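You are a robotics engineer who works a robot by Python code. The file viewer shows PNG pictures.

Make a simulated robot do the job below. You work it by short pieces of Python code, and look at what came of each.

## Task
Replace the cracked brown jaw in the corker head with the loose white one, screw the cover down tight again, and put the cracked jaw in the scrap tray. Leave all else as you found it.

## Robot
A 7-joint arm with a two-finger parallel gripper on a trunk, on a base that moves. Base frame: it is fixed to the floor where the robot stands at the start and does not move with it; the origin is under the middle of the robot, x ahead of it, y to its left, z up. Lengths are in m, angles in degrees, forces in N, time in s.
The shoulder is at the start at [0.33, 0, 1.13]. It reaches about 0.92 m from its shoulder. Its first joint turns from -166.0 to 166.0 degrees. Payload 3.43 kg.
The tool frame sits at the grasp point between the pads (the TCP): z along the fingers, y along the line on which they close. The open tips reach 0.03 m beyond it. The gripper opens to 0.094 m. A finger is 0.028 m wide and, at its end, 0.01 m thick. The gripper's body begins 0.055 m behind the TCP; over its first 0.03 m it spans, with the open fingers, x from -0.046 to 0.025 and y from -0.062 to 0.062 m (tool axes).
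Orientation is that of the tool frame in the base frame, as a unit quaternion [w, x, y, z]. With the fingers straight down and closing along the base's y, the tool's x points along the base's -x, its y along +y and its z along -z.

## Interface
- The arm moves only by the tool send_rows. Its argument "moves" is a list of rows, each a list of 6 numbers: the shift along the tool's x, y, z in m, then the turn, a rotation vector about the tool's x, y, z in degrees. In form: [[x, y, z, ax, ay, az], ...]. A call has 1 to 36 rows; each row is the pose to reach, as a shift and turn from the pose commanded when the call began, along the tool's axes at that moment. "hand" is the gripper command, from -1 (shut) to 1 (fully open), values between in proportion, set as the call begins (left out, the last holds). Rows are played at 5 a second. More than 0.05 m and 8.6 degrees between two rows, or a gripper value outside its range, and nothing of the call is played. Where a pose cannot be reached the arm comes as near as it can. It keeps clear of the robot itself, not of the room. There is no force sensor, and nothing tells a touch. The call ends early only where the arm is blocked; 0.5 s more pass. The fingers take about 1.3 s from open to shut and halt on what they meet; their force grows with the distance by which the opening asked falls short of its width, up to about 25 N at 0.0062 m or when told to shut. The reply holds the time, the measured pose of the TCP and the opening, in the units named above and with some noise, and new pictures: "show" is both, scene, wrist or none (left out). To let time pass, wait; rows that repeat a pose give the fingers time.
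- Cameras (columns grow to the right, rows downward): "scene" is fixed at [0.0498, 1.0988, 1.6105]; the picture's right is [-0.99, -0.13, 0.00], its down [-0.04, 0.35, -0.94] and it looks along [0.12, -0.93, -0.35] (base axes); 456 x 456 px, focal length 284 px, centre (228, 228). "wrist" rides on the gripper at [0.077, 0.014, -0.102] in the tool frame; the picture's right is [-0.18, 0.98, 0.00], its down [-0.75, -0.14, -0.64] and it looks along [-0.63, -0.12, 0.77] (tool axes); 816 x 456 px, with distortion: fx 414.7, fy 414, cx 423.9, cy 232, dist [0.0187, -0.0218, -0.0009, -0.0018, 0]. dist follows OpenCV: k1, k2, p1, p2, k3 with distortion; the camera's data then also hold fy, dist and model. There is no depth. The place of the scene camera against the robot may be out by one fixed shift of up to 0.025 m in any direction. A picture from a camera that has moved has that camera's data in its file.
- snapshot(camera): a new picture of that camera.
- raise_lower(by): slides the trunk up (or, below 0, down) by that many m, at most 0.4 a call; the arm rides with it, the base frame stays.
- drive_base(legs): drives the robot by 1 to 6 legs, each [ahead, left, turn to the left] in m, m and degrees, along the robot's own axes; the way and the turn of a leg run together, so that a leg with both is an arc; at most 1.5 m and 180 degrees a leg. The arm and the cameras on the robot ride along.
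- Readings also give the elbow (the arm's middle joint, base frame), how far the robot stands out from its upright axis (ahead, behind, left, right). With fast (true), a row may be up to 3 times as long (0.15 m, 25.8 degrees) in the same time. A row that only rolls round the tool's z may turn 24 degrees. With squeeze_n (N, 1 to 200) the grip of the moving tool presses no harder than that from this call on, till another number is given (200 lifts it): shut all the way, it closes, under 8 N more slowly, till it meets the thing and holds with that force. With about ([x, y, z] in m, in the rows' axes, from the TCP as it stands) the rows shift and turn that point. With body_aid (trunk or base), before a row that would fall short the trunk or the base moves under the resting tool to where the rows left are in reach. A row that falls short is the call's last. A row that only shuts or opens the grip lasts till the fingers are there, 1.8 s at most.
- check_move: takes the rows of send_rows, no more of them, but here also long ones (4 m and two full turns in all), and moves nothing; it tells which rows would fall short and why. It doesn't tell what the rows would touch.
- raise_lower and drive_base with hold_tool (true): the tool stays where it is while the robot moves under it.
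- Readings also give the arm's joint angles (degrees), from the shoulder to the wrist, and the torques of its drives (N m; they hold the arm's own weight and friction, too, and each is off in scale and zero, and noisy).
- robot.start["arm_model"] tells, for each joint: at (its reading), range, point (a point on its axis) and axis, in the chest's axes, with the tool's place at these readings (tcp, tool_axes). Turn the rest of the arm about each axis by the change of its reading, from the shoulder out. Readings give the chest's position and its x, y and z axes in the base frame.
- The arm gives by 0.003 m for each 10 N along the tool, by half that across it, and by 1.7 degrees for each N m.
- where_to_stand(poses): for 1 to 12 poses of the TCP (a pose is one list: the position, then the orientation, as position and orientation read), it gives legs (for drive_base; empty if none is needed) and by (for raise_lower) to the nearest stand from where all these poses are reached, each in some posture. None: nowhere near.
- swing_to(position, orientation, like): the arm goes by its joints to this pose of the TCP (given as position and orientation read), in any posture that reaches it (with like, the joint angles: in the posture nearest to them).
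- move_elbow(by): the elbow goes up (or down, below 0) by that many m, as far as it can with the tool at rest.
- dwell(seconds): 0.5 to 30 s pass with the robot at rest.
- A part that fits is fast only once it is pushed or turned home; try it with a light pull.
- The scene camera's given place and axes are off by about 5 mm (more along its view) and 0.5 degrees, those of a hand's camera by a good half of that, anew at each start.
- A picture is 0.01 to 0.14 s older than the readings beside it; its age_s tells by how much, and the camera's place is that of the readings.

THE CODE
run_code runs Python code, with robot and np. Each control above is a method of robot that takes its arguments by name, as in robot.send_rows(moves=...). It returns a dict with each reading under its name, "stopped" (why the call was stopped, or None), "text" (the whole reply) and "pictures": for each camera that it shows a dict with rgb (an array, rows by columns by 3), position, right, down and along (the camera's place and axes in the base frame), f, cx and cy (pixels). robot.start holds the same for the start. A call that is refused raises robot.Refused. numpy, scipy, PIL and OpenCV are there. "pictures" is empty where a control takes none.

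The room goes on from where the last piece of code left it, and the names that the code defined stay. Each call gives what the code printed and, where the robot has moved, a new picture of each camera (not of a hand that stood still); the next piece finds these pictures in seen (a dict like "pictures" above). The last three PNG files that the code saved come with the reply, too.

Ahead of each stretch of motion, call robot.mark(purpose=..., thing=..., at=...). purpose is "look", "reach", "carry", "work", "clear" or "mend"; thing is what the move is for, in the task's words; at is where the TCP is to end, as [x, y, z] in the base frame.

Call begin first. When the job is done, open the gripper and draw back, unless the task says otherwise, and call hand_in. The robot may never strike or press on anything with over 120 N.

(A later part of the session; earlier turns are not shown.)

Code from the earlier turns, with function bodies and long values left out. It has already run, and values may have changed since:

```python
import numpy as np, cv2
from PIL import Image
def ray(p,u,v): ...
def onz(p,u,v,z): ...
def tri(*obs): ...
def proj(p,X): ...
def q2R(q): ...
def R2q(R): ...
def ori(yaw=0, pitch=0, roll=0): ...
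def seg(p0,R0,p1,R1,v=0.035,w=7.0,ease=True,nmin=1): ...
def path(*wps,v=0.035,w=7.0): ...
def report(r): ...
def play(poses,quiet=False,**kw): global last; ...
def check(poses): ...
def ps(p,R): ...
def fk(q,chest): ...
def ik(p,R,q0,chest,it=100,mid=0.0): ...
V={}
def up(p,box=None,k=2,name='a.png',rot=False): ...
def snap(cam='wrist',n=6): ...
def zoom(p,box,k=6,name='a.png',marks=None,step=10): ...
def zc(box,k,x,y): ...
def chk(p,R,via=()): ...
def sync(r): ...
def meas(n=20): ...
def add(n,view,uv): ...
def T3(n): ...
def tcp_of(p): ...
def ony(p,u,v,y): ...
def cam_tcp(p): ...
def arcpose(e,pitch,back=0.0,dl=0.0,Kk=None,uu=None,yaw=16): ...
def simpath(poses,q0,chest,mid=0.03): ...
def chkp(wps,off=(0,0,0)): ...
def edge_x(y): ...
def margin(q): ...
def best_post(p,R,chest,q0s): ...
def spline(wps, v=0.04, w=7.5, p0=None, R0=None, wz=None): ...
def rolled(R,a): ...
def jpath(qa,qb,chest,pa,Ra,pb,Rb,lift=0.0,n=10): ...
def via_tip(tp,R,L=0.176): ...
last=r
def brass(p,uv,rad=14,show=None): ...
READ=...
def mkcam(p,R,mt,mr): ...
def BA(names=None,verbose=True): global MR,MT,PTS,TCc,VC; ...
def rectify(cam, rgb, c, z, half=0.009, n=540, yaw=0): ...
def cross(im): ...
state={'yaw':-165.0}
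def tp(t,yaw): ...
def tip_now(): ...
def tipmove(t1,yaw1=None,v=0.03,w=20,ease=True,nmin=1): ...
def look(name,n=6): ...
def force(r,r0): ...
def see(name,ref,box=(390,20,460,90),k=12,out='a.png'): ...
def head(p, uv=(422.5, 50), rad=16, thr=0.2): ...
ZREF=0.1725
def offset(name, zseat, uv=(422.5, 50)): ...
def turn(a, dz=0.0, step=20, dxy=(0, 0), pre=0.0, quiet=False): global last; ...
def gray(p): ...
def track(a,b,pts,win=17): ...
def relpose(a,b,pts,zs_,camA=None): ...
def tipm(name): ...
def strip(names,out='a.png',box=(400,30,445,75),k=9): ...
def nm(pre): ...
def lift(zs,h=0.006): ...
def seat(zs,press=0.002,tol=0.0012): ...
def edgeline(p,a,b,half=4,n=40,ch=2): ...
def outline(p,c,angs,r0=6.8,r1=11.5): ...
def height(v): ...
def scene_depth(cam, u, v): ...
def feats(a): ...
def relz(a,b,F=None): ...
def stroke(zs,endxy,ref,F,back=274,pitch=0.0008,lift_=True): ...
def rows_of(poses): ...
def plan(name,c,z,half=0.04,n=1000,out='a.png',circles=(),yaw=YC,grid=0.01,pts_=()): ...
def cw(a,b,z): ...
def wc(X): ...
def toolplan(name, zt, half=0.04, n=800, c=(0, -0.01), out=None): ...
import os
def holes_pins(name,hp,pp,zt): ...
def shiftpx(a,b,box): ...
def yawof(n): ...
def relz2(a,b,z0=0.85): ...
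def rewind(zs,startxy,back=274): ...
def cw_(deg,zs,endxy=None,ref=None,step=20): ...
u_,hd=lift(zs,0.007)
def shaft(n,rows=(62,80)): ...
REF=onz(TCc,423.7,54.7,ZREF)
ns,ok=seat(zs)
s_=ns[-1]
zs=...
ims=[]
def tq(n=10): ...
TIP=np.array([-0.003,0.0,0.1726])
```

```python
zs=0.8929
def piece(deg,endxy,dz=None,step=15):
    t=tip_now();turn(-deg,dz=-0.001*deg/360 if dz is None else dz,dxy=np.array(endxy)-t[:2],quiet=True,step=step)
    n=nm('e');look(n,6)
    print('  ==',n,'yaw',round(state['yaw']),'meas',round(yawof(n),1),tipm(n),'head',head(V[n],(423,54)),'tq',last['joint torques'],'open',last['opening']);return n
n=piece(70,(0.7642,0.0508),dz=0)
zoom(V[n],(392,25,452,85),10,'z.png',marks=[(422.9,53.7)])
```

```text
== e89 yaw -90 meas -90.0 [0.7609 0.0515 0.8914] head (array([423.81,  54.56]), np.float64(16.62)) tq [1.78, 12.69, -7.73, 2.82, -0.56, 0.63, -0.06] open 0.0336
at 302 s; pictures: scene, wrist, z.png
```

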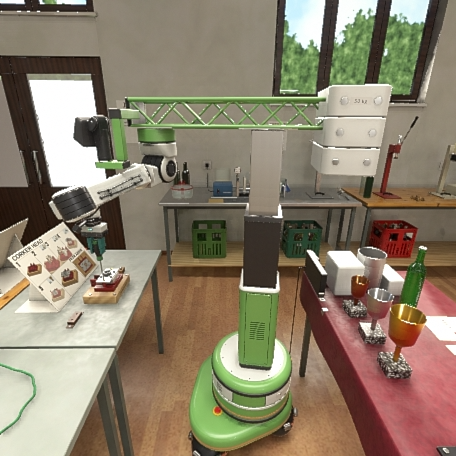

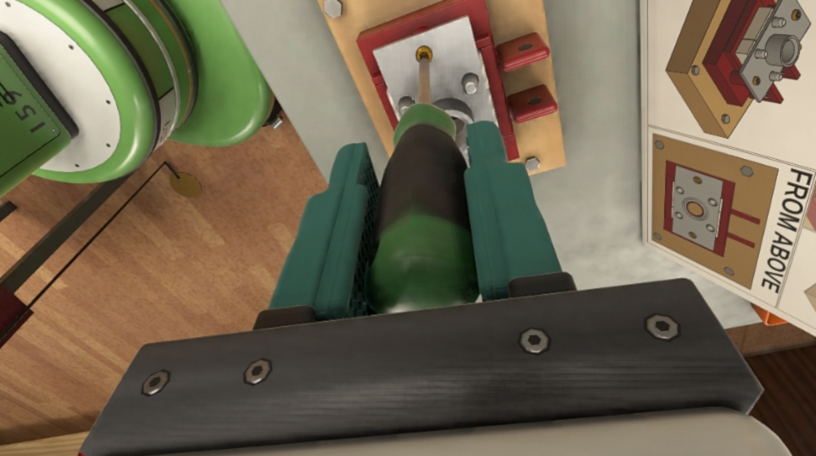

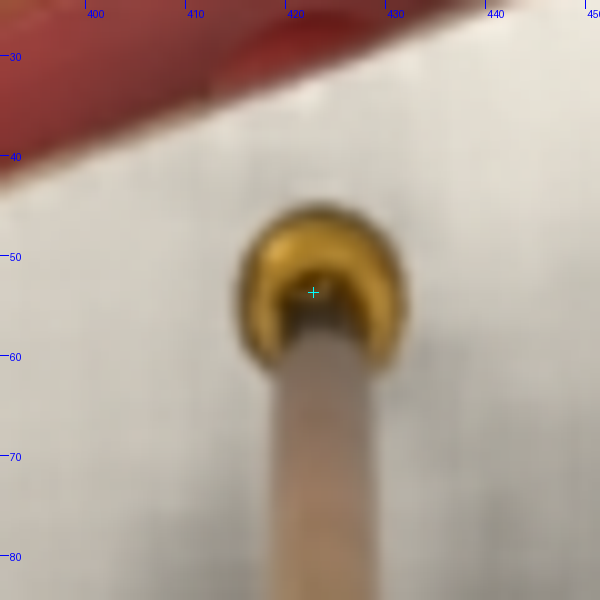

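```python
n=piece(69,(0.7645,0.0508),dz=-0.001)
print(relz2('e72',n),relz2('e84',n),relz2('L10',n))
zoom(V[n],(392,25,452,85),10,'z.png',marks=[(422.9,53.7)])
```

```text
== e90 yaw -159 meas -158.7 [0.7639 0.0506 0.8926] head (array([423.62,  54.78]), np.float64(17.25)) tq [2.11, 13.24, -6.88, 2.01, -0.35, 0.23, -0.05] open 0.0336
(array([ 1.5 ,  0.77, -3.42]), 67, 0.24) (array([-0.1 , -0.17, -0.77]), 84, 0.15) (array([ 0.53, -0.12, -0.67]), 34, 0.69)
at 303 s; pictures: scene, wrist, z.png
```

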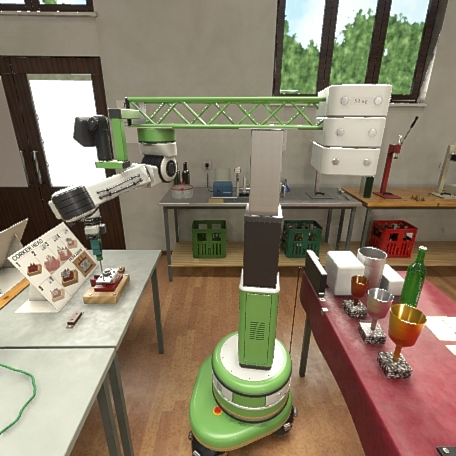

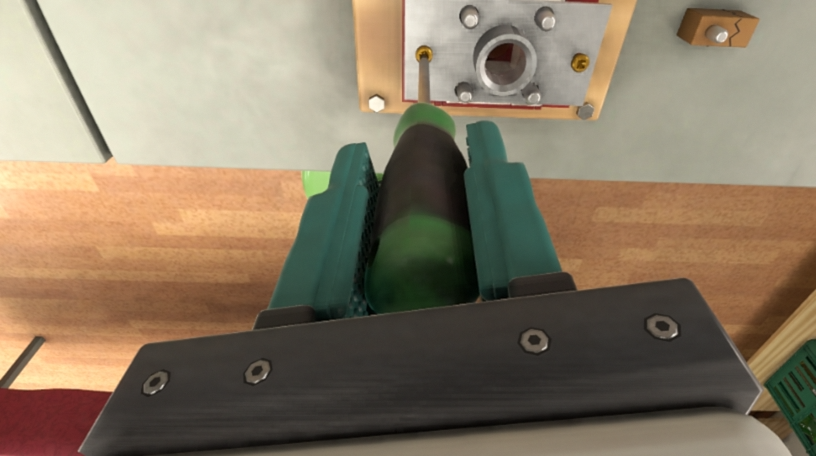

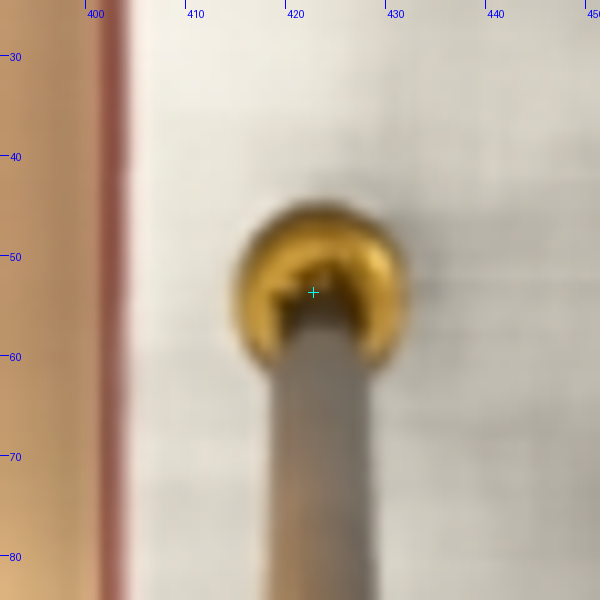

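```python
zs=0.8924
s_,ok=rewind(zs,(0.7630,0.0500));print(s_,ok,relz2('s71',s_),relz2('s87',s_),last['joint torques'],tip_now())
if ok:
    n=piece(80,(0.7635,0.0505))
    zoom(V[n],(392,25,452,85),10,'z.png',marks=[(422.9,53.7)])
```

```text
u91 tip [0.7643 0.0485 0.8985] head (array([422.62,  52.41]), np.float64(17.25))
u91 head px (array([422.62,  52.41]), np.float64(17.25)) h mm 6.1 shift mm [-0.59  0.59  0.  ]
a92 head px (array([422.75,  50.34]), np.float64(16.0)) h mm 6.2 shift mm [ 0.77 -0.6   0.  ]
s93 head px (array([423.62,  54.24]), np.float64(16.5)) h mm 0.0 shift mm [ 0.12 -0.26  0.  ]
s93 tip [0.7634 0.0475 0.8925] F 10.2
s93 True (array([ 1.22, -0.76, -4.15]), 122, 0.09) (array([-0.29,  0.54, -1.11]), 136, 0.08) [2.1, 10.42, -5.89, 2.63, -0.08, -0.02, -0.04] [0.7638 0.0494 0.8904]
  == e94 yaw 35 meas 35.1 [0.761  0.0479 0.8928] head (array([423.94,  55.45]), np.float64(16.88)) tq [1.69, 12.84, -7.62, 2.29, 0.04, 0.47, -0.08] open 0.0336
at 310 s; pictures: scene, wrist, z.png
```

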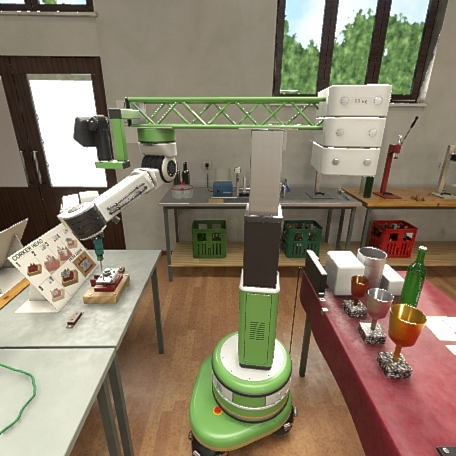

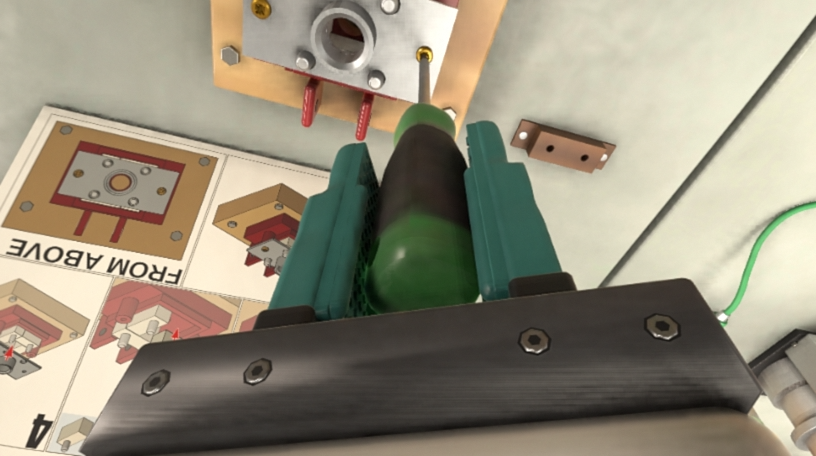

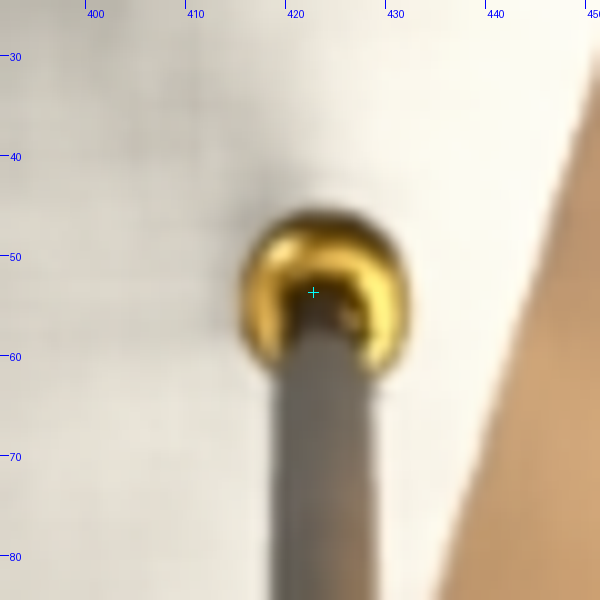

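```python
n=piece(45,(0.7642,0.0512),dz=0)
zoom(V[n],(392,25,452,85),10,'z.png',marks=[(422.9,53.7)])
```

```text
== e95 yaw -10 meas -9.2 [0.7598 0.05   0.8918] head (array([423.44,  55.23]), np.float64(17.38)) tq [2.31, 13.52, -7.88, 1.64, 0.11, 0.22, 0.31] open 0.0336
at 311 s; pictures: scene, wrist, z.png
```

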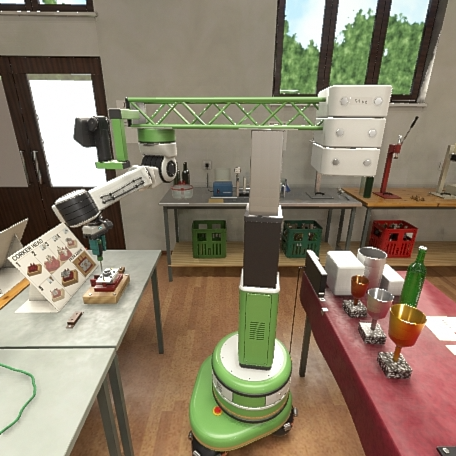

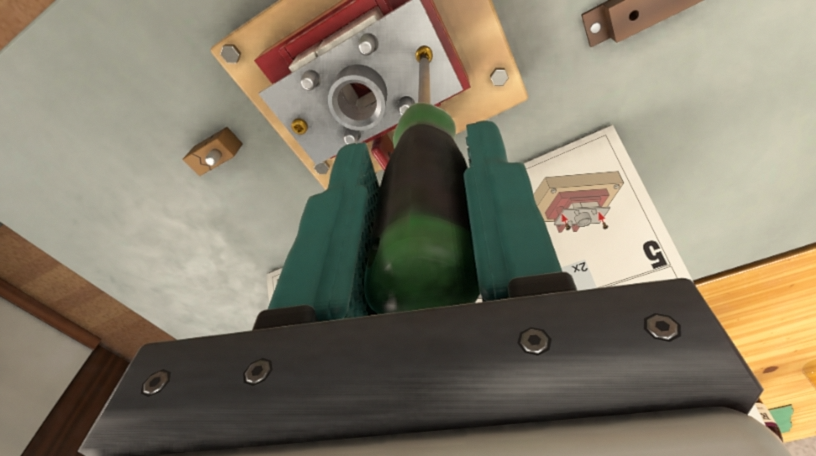

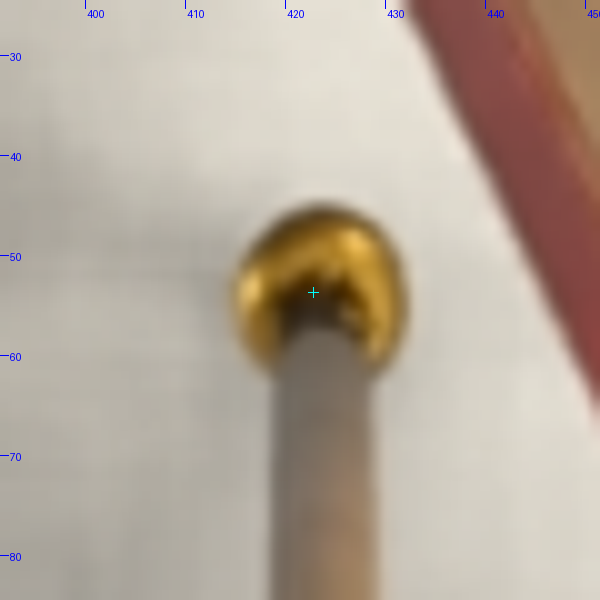

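```python
ims=[]
for n in ['e88','e94','e95']:
    im=V[n]['rgb'][90:330,345:500].astype(np.float32);im=np.clip((im/255)**0.55*255,0,255).astype(np.uint8)
    ims.append(cv2.resize(im,None,fx=3.6,fy=3.6,interpolation=cv2.INTER_CUBIC))
Image.fromarray(np.hstack(ims)).save('z.png')
print(last['text'])
```

```text
clock: 311.3
position: [0.7585, 0.0509, 1.0643]
orientation: [-0.004, 0.08, 0.997, 0.0]
opening: 0.0336
joint angles: [-73.2, 80.6, 109.0, 127.7, -71.1, -81.3, -48.3]
joint torques: [2.31, 13.52, -7.88, 1.64, 0.11, 0.22, 0.31]
elbow: [0.6095, 0.3404, 1.3321]
joints allow a turn about the tool's z of: [20.0, -140.0]
trunk travel left (down, up): [-0.601, 0.009]
robot x, y, heading: [0.1415, 0.0005, 0.1]
stands out: [0.722, 0.45, 0.41, 0.29]
chest position: [0.473, 0.0006, 1.4057]
chest axes: [[1.0, 0.0014, 0.0], [-0.0014, 1.0, -0.0001], [0.0, 0.0001, 1.0]]
at 311 s; pictures: z.png
```

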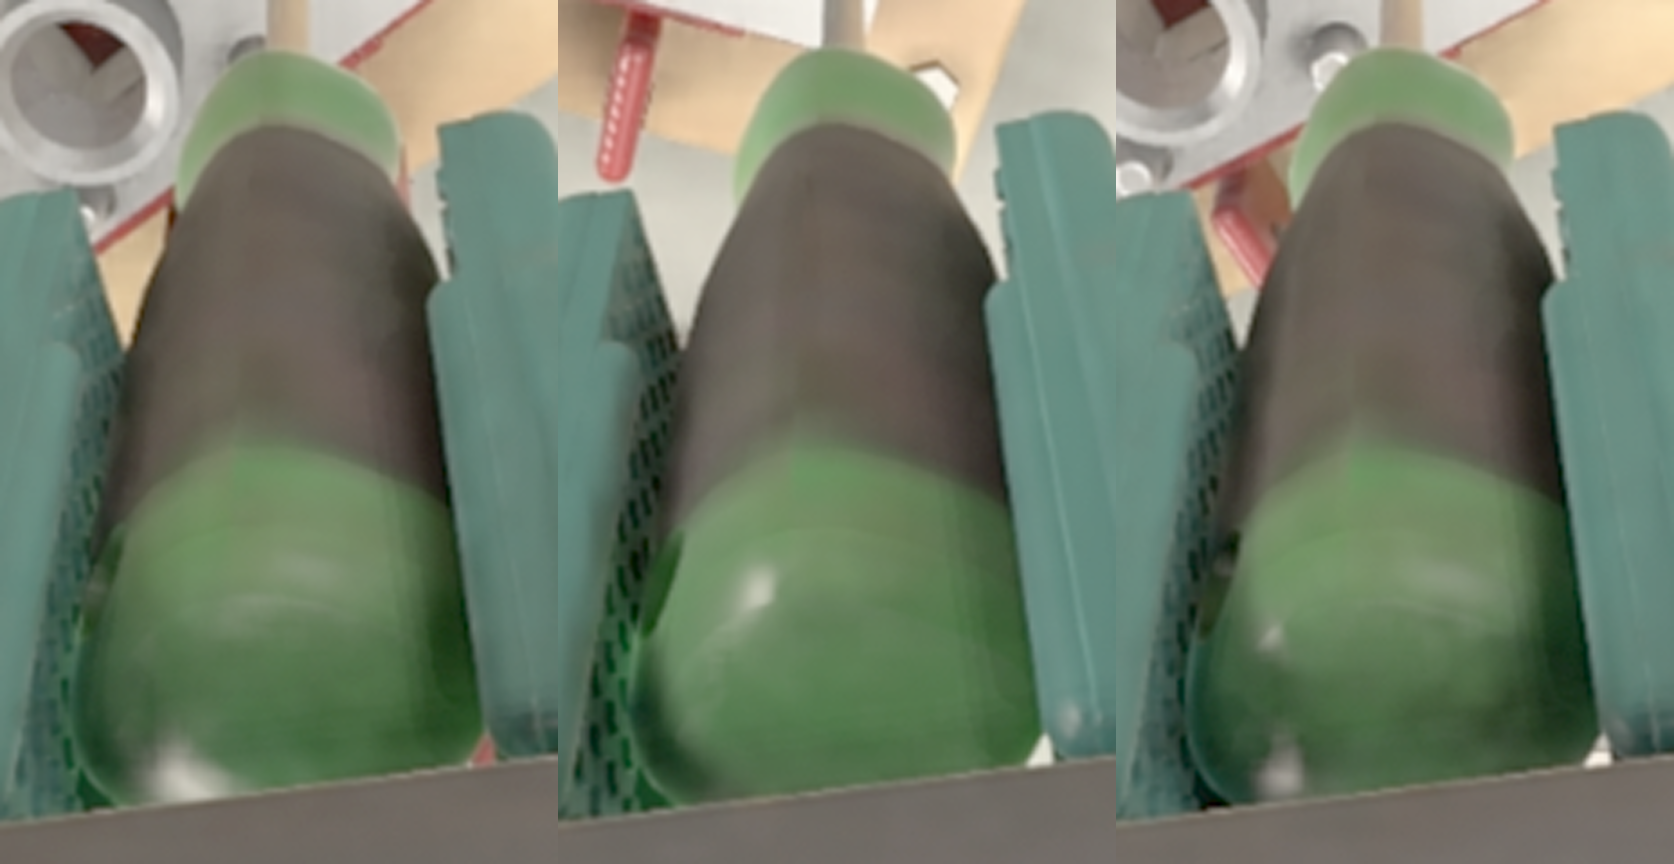

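```python
n=piece(10,tip_now()[:2],dz=0,step=5)
ims=[]
for k_ in ['e95',n]:
    im=V[k_]['rgb'][30:330,345:500].astype(np.float32);im=np.clip((im/255)**0.55*255,0,255).astype(np.uint8)
    ims.append(cv2.resize(im,None,fx=3.6,fy=3.6,interpolation=cv2.INTER_CUBIC))
Image.fromarray(np.hstack(ims)).save('z.png');print(relz2('e95',n))
```

```text
== e96 yaw -20 meas -19.3 [0.761  0.0498 0.892 ] head (array([423.  ,  54.04]), np.float64(17.25)) tq [2.52, 13.48, -7.24, 2.5, -0.17, 0.26, 0.38] open 0.0336
(array([0.86, 0.75, 0.7 ]), 77, 0.16)
at 312 s; pictures: scene, wrist, z.png
```

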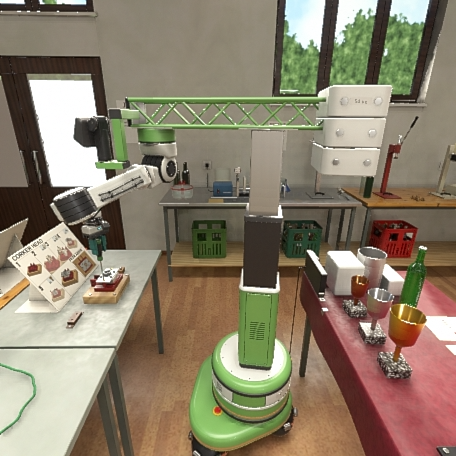

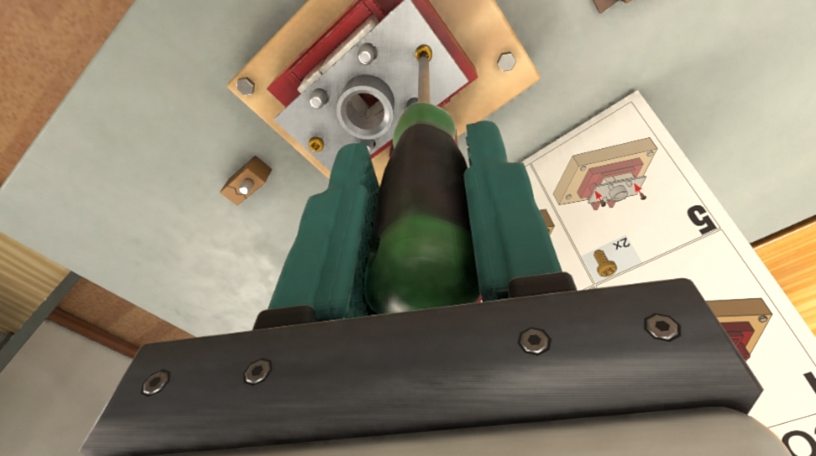

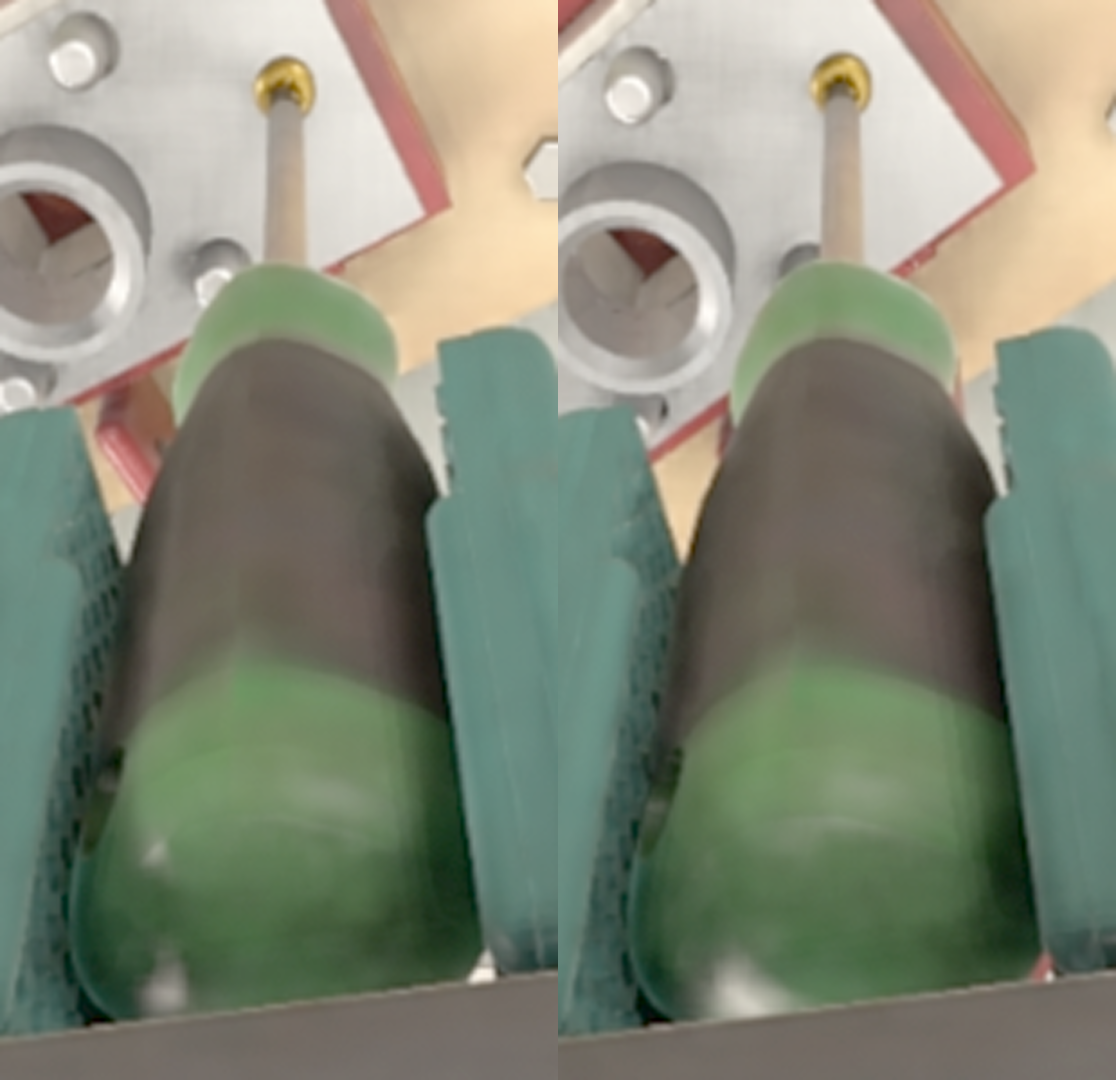

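```python
t=tip_now();f0=last
turn(-8,dz=0,pre=0.0018,step=4,quiet=True)
n=nm('e');look(n,6)
print(n,round(yawof(n),1),tipm(n),head(V[n],(423,54)),last['joint torques'],last['opening'],force(last,f0)[0],relz2('e96',n),relz2('e88',n),relz2('e88','e96'))
ims=[]
for k_ in ['e88','e95','e96',n]:
    zoom(V[k_],(405,38,441,74),12,'t.png');ims.append(np.array(Image.open('t.png')))
os.remove('t.png');Image.fromarray(np.hstack(ims)).save('z.png')
```

```text
e97 -26.9 [0.7623 0.0501 0.8925] (array([423.  ,  53.16]), np.float64(17.25)) [2.02, 13.0, -6.61, 2.09, -0.04, 0.28, 0.48] 0.0336 2.582346331562937 (array([ 0.7 ,  0.09, -0.13]), 101, 0.16) (array([ 2.58, -0.39, -0.5 ]), 100, 0.1) (array([ 2.17, -0.21, -0.5 ]), 110, 0.16)
at 313 s; pictures: scene, wrist, z.png
```

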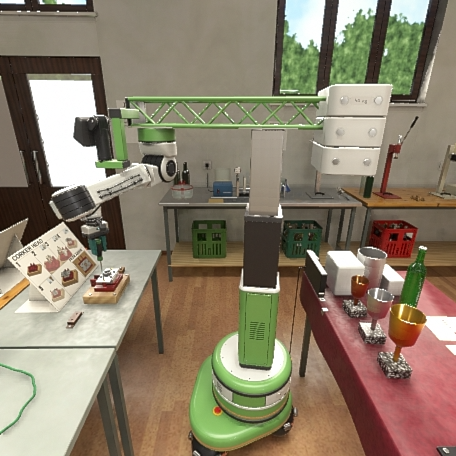

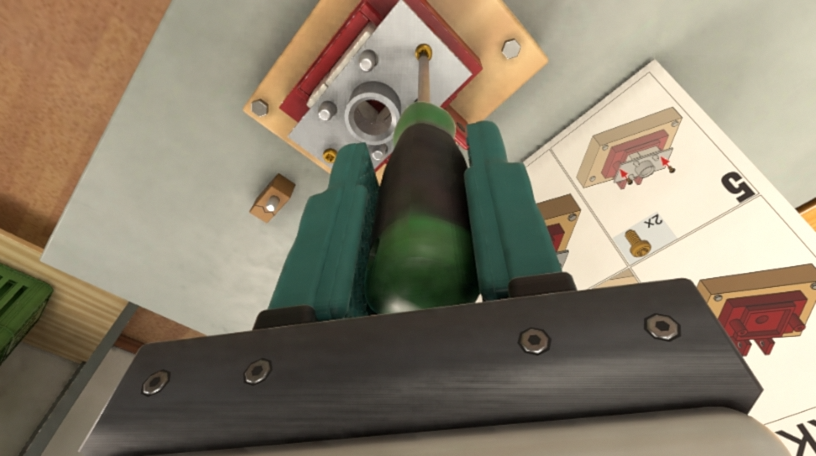

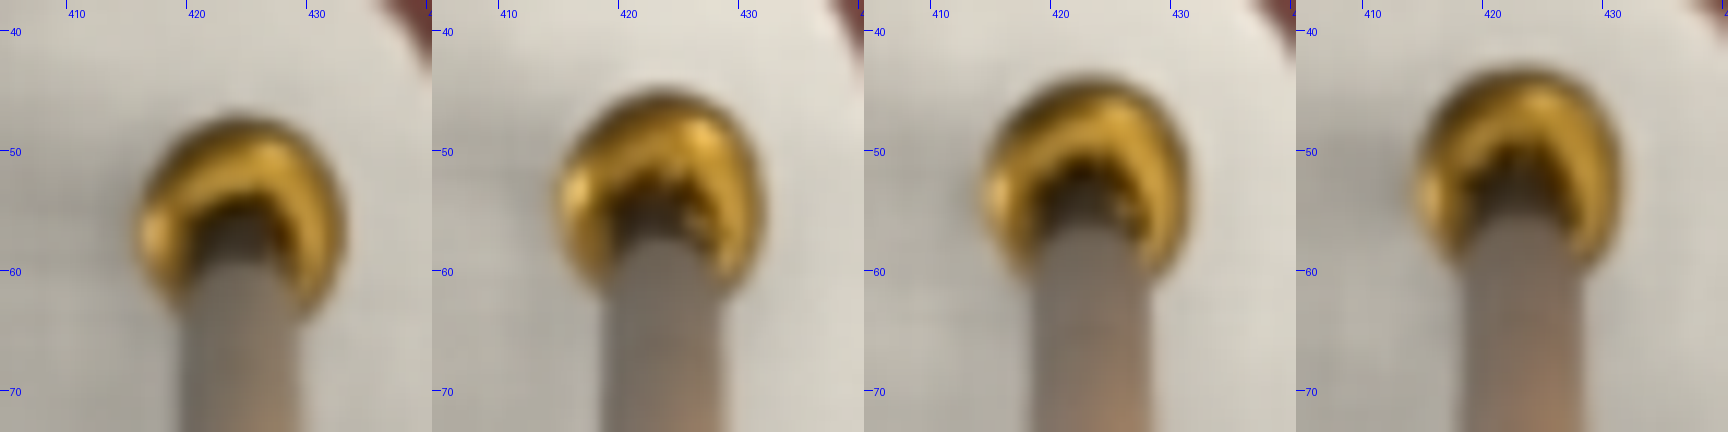

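```python
def snug(deg,pre=0.0):
    turn(-deg,dz=0,pre=pre,step=5,quiet=True)
    n=nm('e');look(n,6)
    print(n,'cmd',round(state['yaw'],1),'meas',round(yawof(n),1),tipm(n),head(V[n],(423,54)),'tq7',last['joint torques'][6],'open',last['opening'],last['stopped']);return n
def sheet(names):
    ims=[]
    for k_ in names:
        im=V[k_]['rgb'][30:330,345:500].astype(np.float32);im=np.clip((im/255)**0.6*255,0,255).astype(np.uint8)
        a=cv2.resize(im,None,fx=2.8,fy=2.8,interpolation=cv2.INTER_CUBIC)
        b=cv2.resize(V[k_]['rgb'][40:68,406:441],(a.shape[1],int(a.shape[1]*28/35)),interpolation=cv2.INTER_CUBIC)
        ims.append(np.vstack([b,a]))
    Image.fromarray(np.hstack(ims)).save('z.png')
n=snug(12);sheet(['e88','e97',n])
```

```text
e98 cmd -40 meas -38.9 [0.764  0.0492 0.8915] (array([421.94,  48.84]), np.float64(17.12)) tq7 0.38 open 0.0326 None
at 314 s; pictures: scene, wrist, z.png
```

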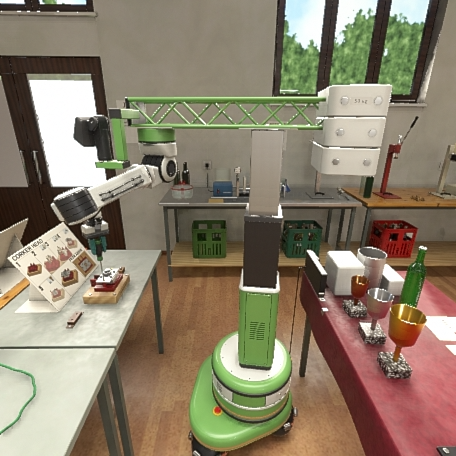

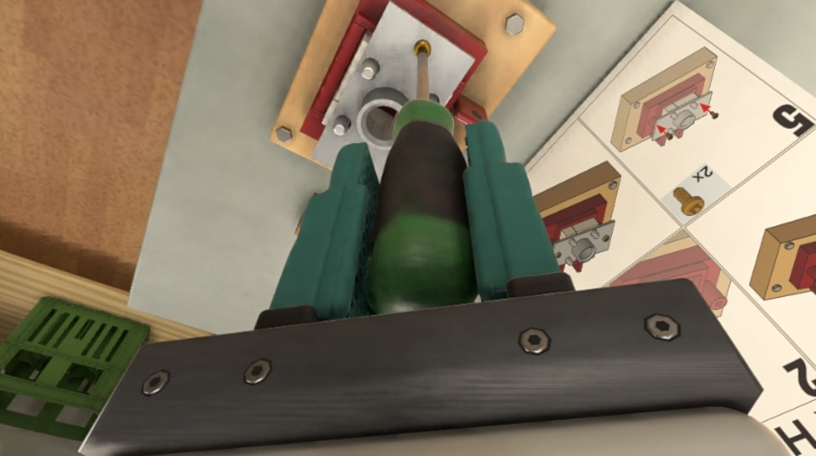

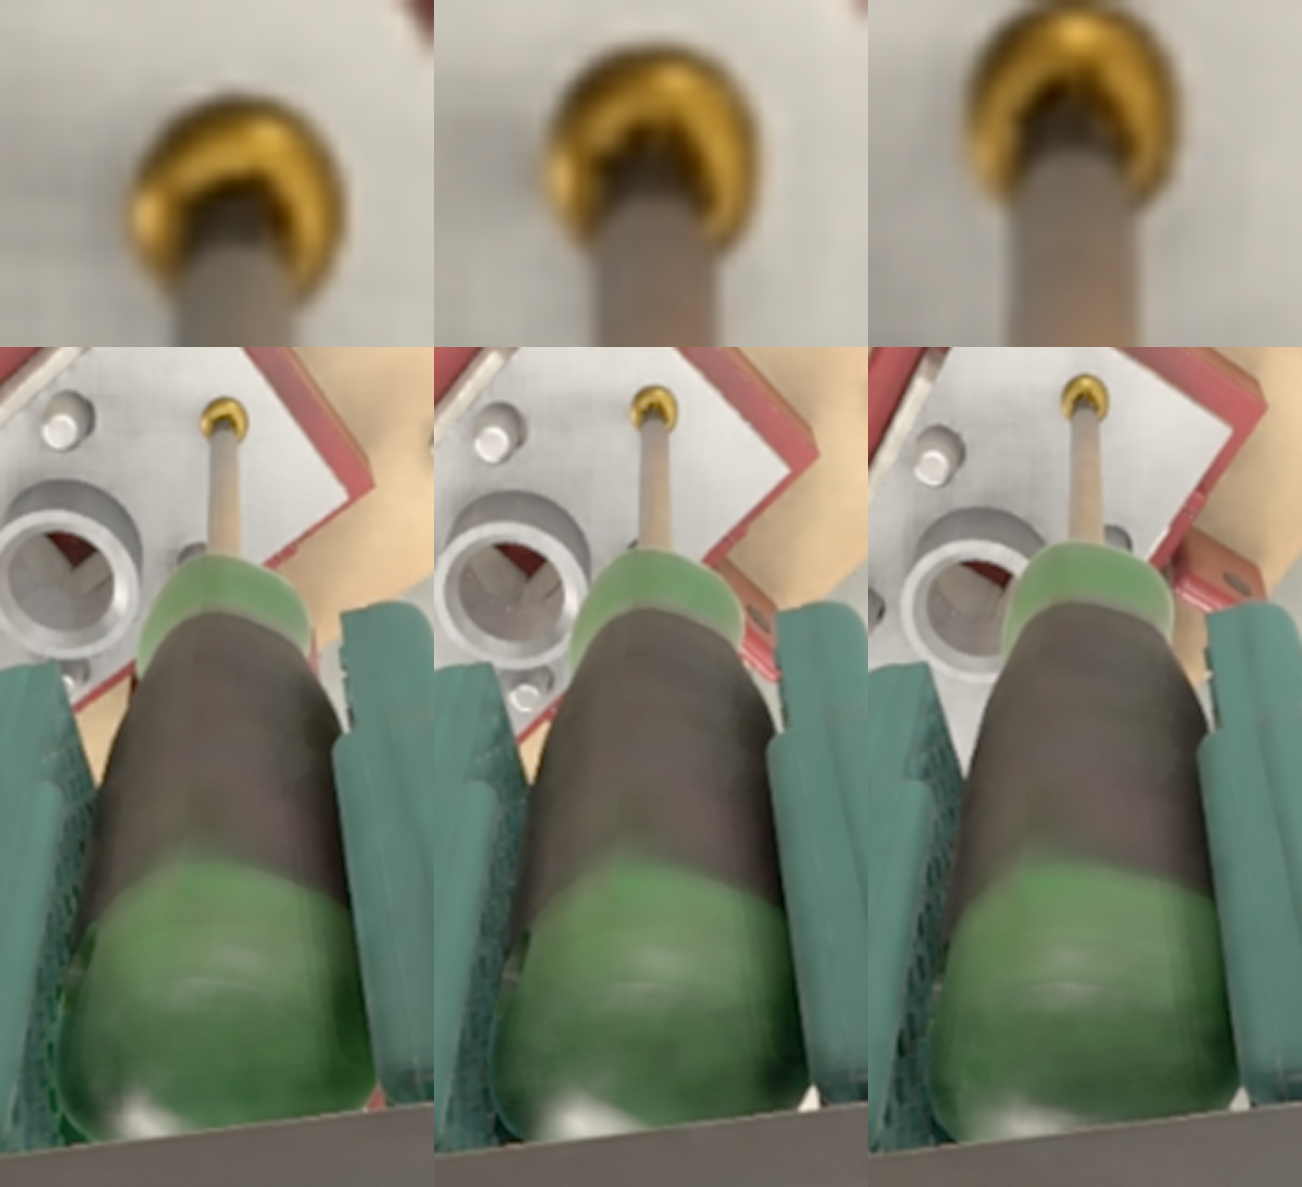

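```python
n=snug(20);sheet(['e97','e98',n])
```

```text
e99 cmd -60 meas -58.6 [0.7635 0.0482 0.8912] (array([422.19,  49.82]), np.float64(16.88)) tq7 0.64 open 0.0301 None
at 316 s; pictures: scene, wrist, z.png
```

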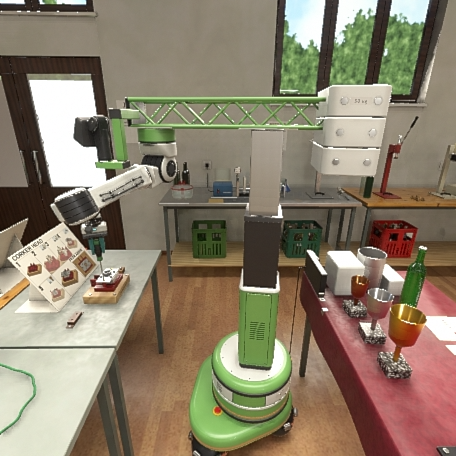

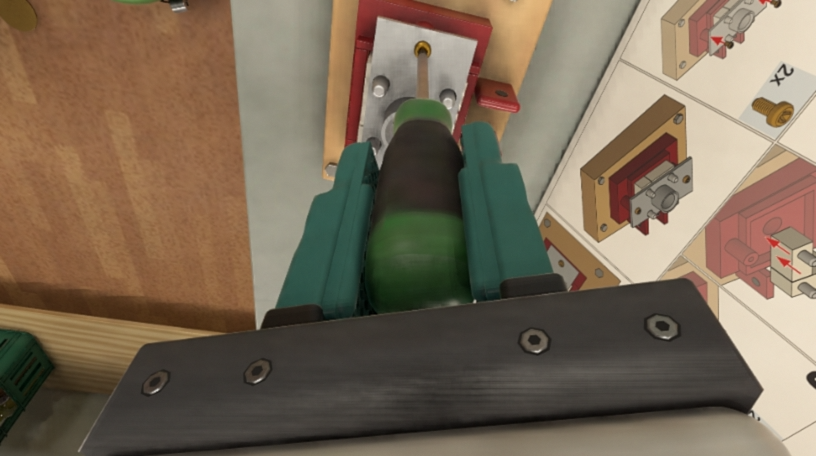

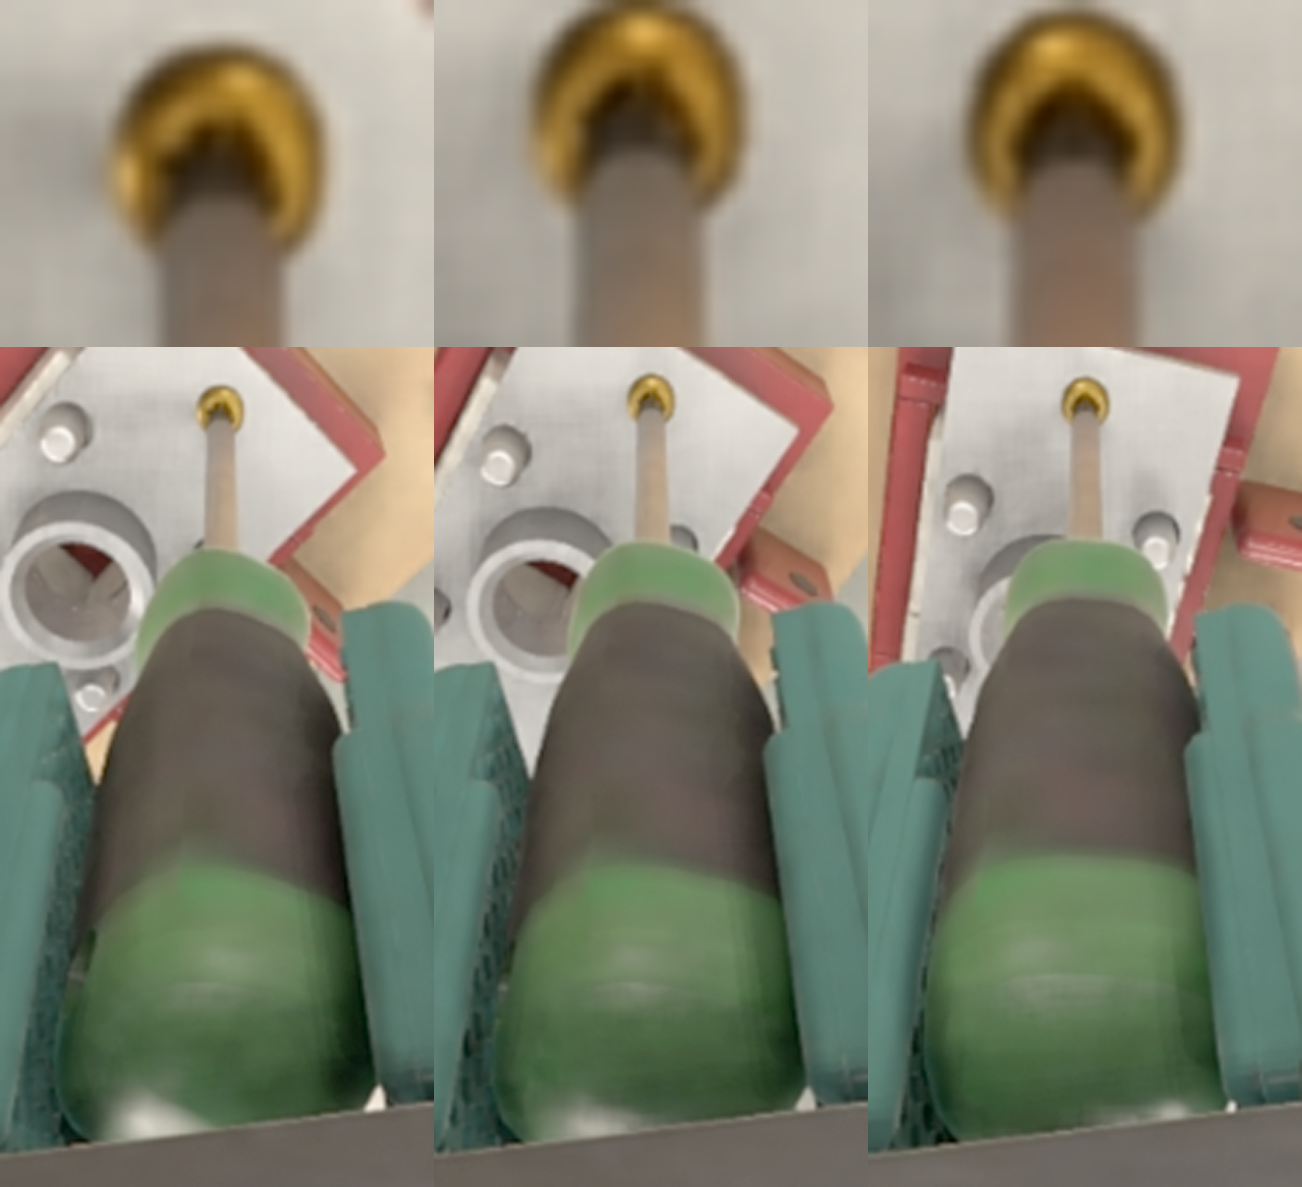

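```python
n=snug(6);sheet(['e98','e99',n])
```

```text
e100 cmd -66 meas -64.4 [0.764  0.0473 0.891 ] (array([422.  ,  49.64]), np.float64(17.0)) tq7 0.71 open 0.0298 None
at 317 s; pictures: scene, wrist, z.png
```

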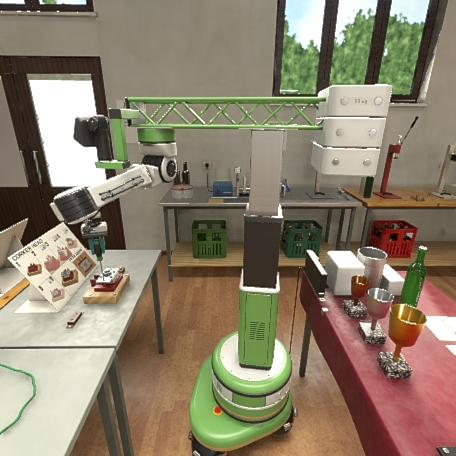

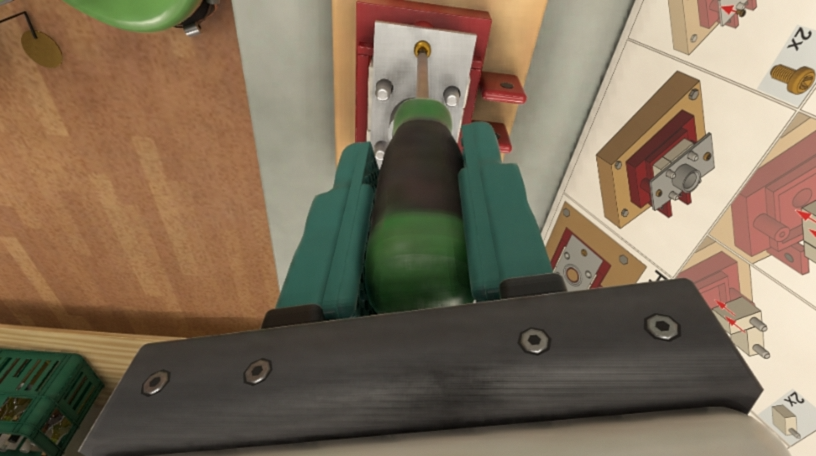

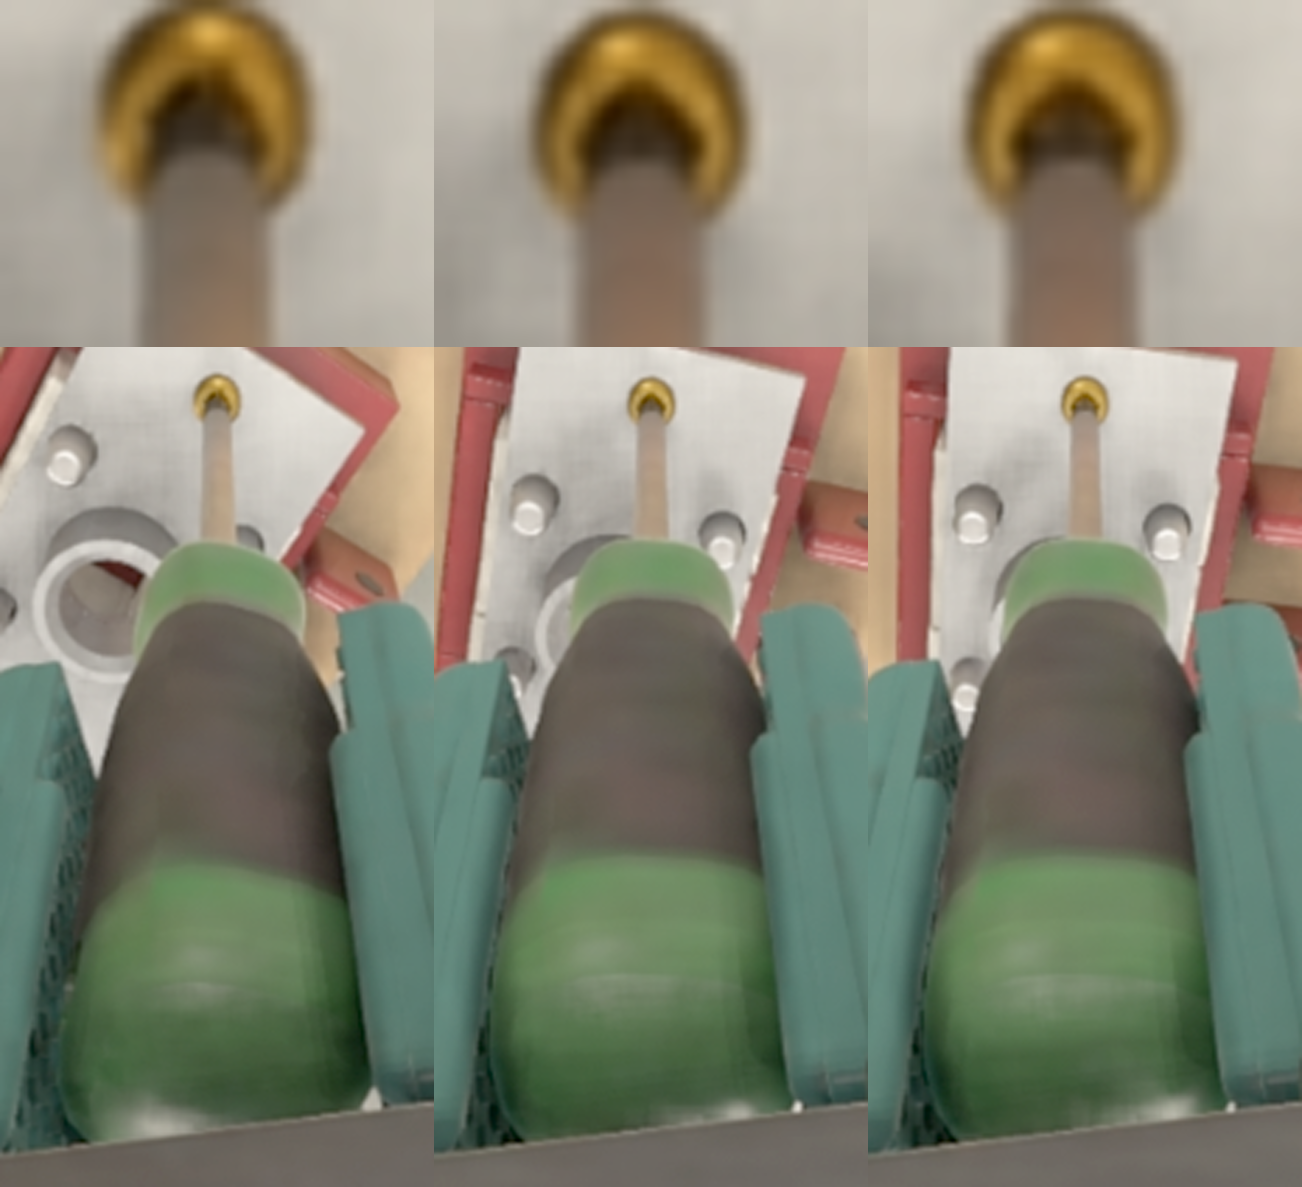

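```python
robot.mark(purpose='reach',thing='right cover screw',at=[0.7765,-0.048,1.077])
t=tip_now()
P=[tp([t[0]-0.0003,t[1]-0.001,t[2]+0.003],-64),tp([t[0]-0.0005,t[1]-0.0015,t[2]+0.009],-63.5)]
SRx=np.array([0.7772,-0.0468])
wps=[tp([t[0],t[1]-0.003,0.915],-58),tp([0.767,0.025,0.928],-28),tp([0.774,-0.03,0.927],22),tp([SRx[0],SRx[1],0.914],55)]
P+=spline(wps,v=0.02,w=8.0,p0=P[-1][0],R0=P[-1][1])
r=check(P);print(len(P),min((p+R.apply(TIP))[2] for p,R in P if abs((p+R.apply(TIP))[1])<0.03))
if 'every row' in r['text']:
    play(P);state['yaw']=55
    look('M2',8);print(tipm('M2'))
    ims=[]
    for n in ['M0','M2','e100']:
        zoom(V[n],(405,30,440,110),10,'t.png',marks=[(422.9,53.7)]);ims.append(np.array(Image.open('t.png')))
    os.remove('t.png');Image.fromarray(np.hstack(ims)).save('z.png')
```

```text
every row is in reach
20 0.927195000880711
t 320.9 pos [0.7756, -0.0499, 1.0863] err [ 0.1207 -0.6425 -0.3   ] rot err [-0.2074  0.1503 -0.1284] open 0.0297 stopped None
  q [-57.3, 67.0, 96.3, 127.1, -68.1, -98.8, -124.1] tq [1.23, 12.92, -8.38, 3.51, -0.88, -0.1, -0.08] elbow [0.6877, 0.2667, 1.2557] chest [0.4733, 0.0014, 1.4037]
[ 0.7769 -0.0482  0.914 ]
at 321 s; pictures: scene, wrist, z.png
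```

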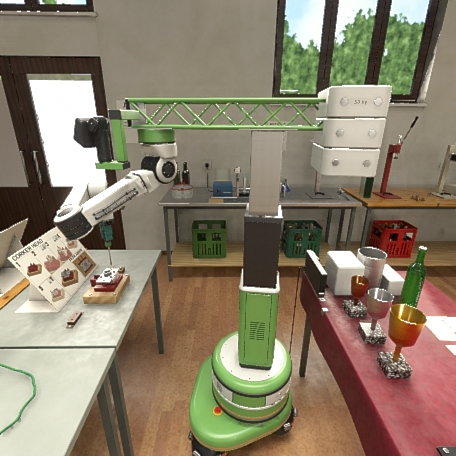

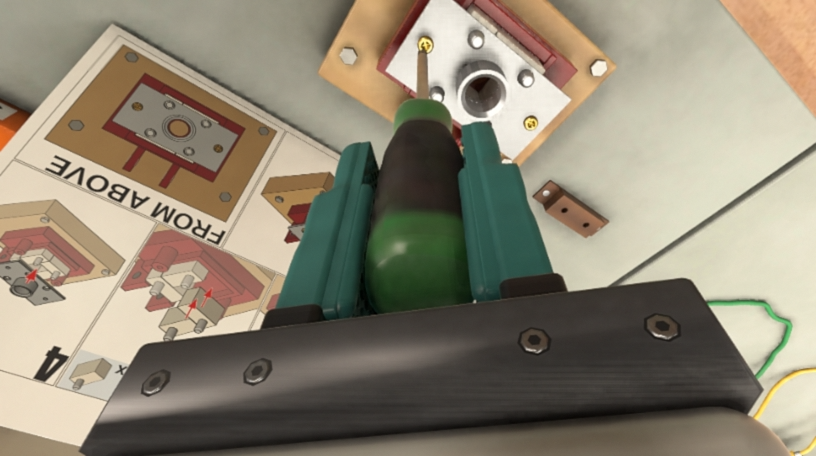

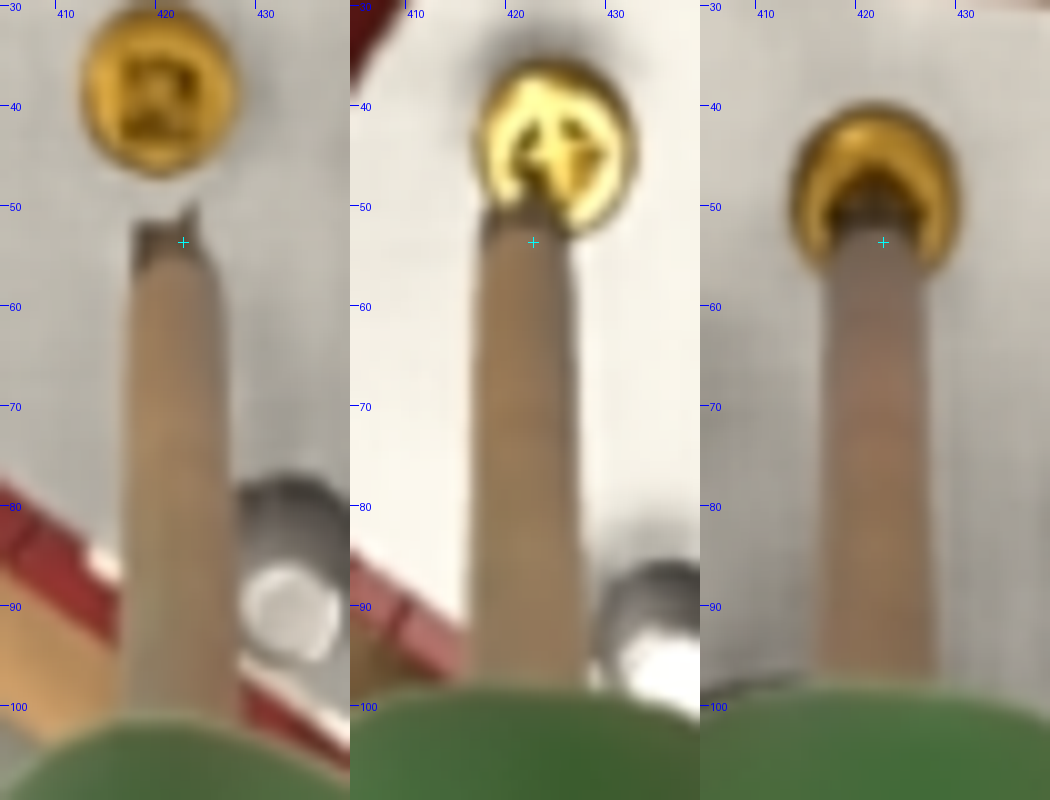

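```python
t_old=tip_now()
REF=onz(TCc,422.0,49.7,ZREF-0.0005);TIP=np.array([REF[0],REF[1],0.1726]);print(REF,TIP,t_old,tip_now())
dv=offset('M2',0.8955,(424.5,44))
ims=[plan('M2',cw(0,0.0496,0.8945),0.8945,0.009,600,None,yaw=0,grid=0.002),plan('M2',cw(0,-0.0485,0.8985),0.8985,0.009,600,None,yaw=0,grid=0.002),plan('K6',cw(0,-0.0485,0.8985),0.8985,0.009,600,None,yaw=0,grid=0.002)]
Image.fromarray(np.hstack(ims)).save('z.png')
```

```text
[-0.0016 -0.0006  0.172 ] [-0.0016 -0.0006  0.1726] [ 0.7772 -0.0468  0.914 ] [ 0.777  -0.0483  0.914 ]
M2 head px (array([425.  ,  44.07]), np.float64(15.75)) h mm 18.5 shift mm [0.12 2.82 0.  ]
at 321 s; pictures: z.png
```

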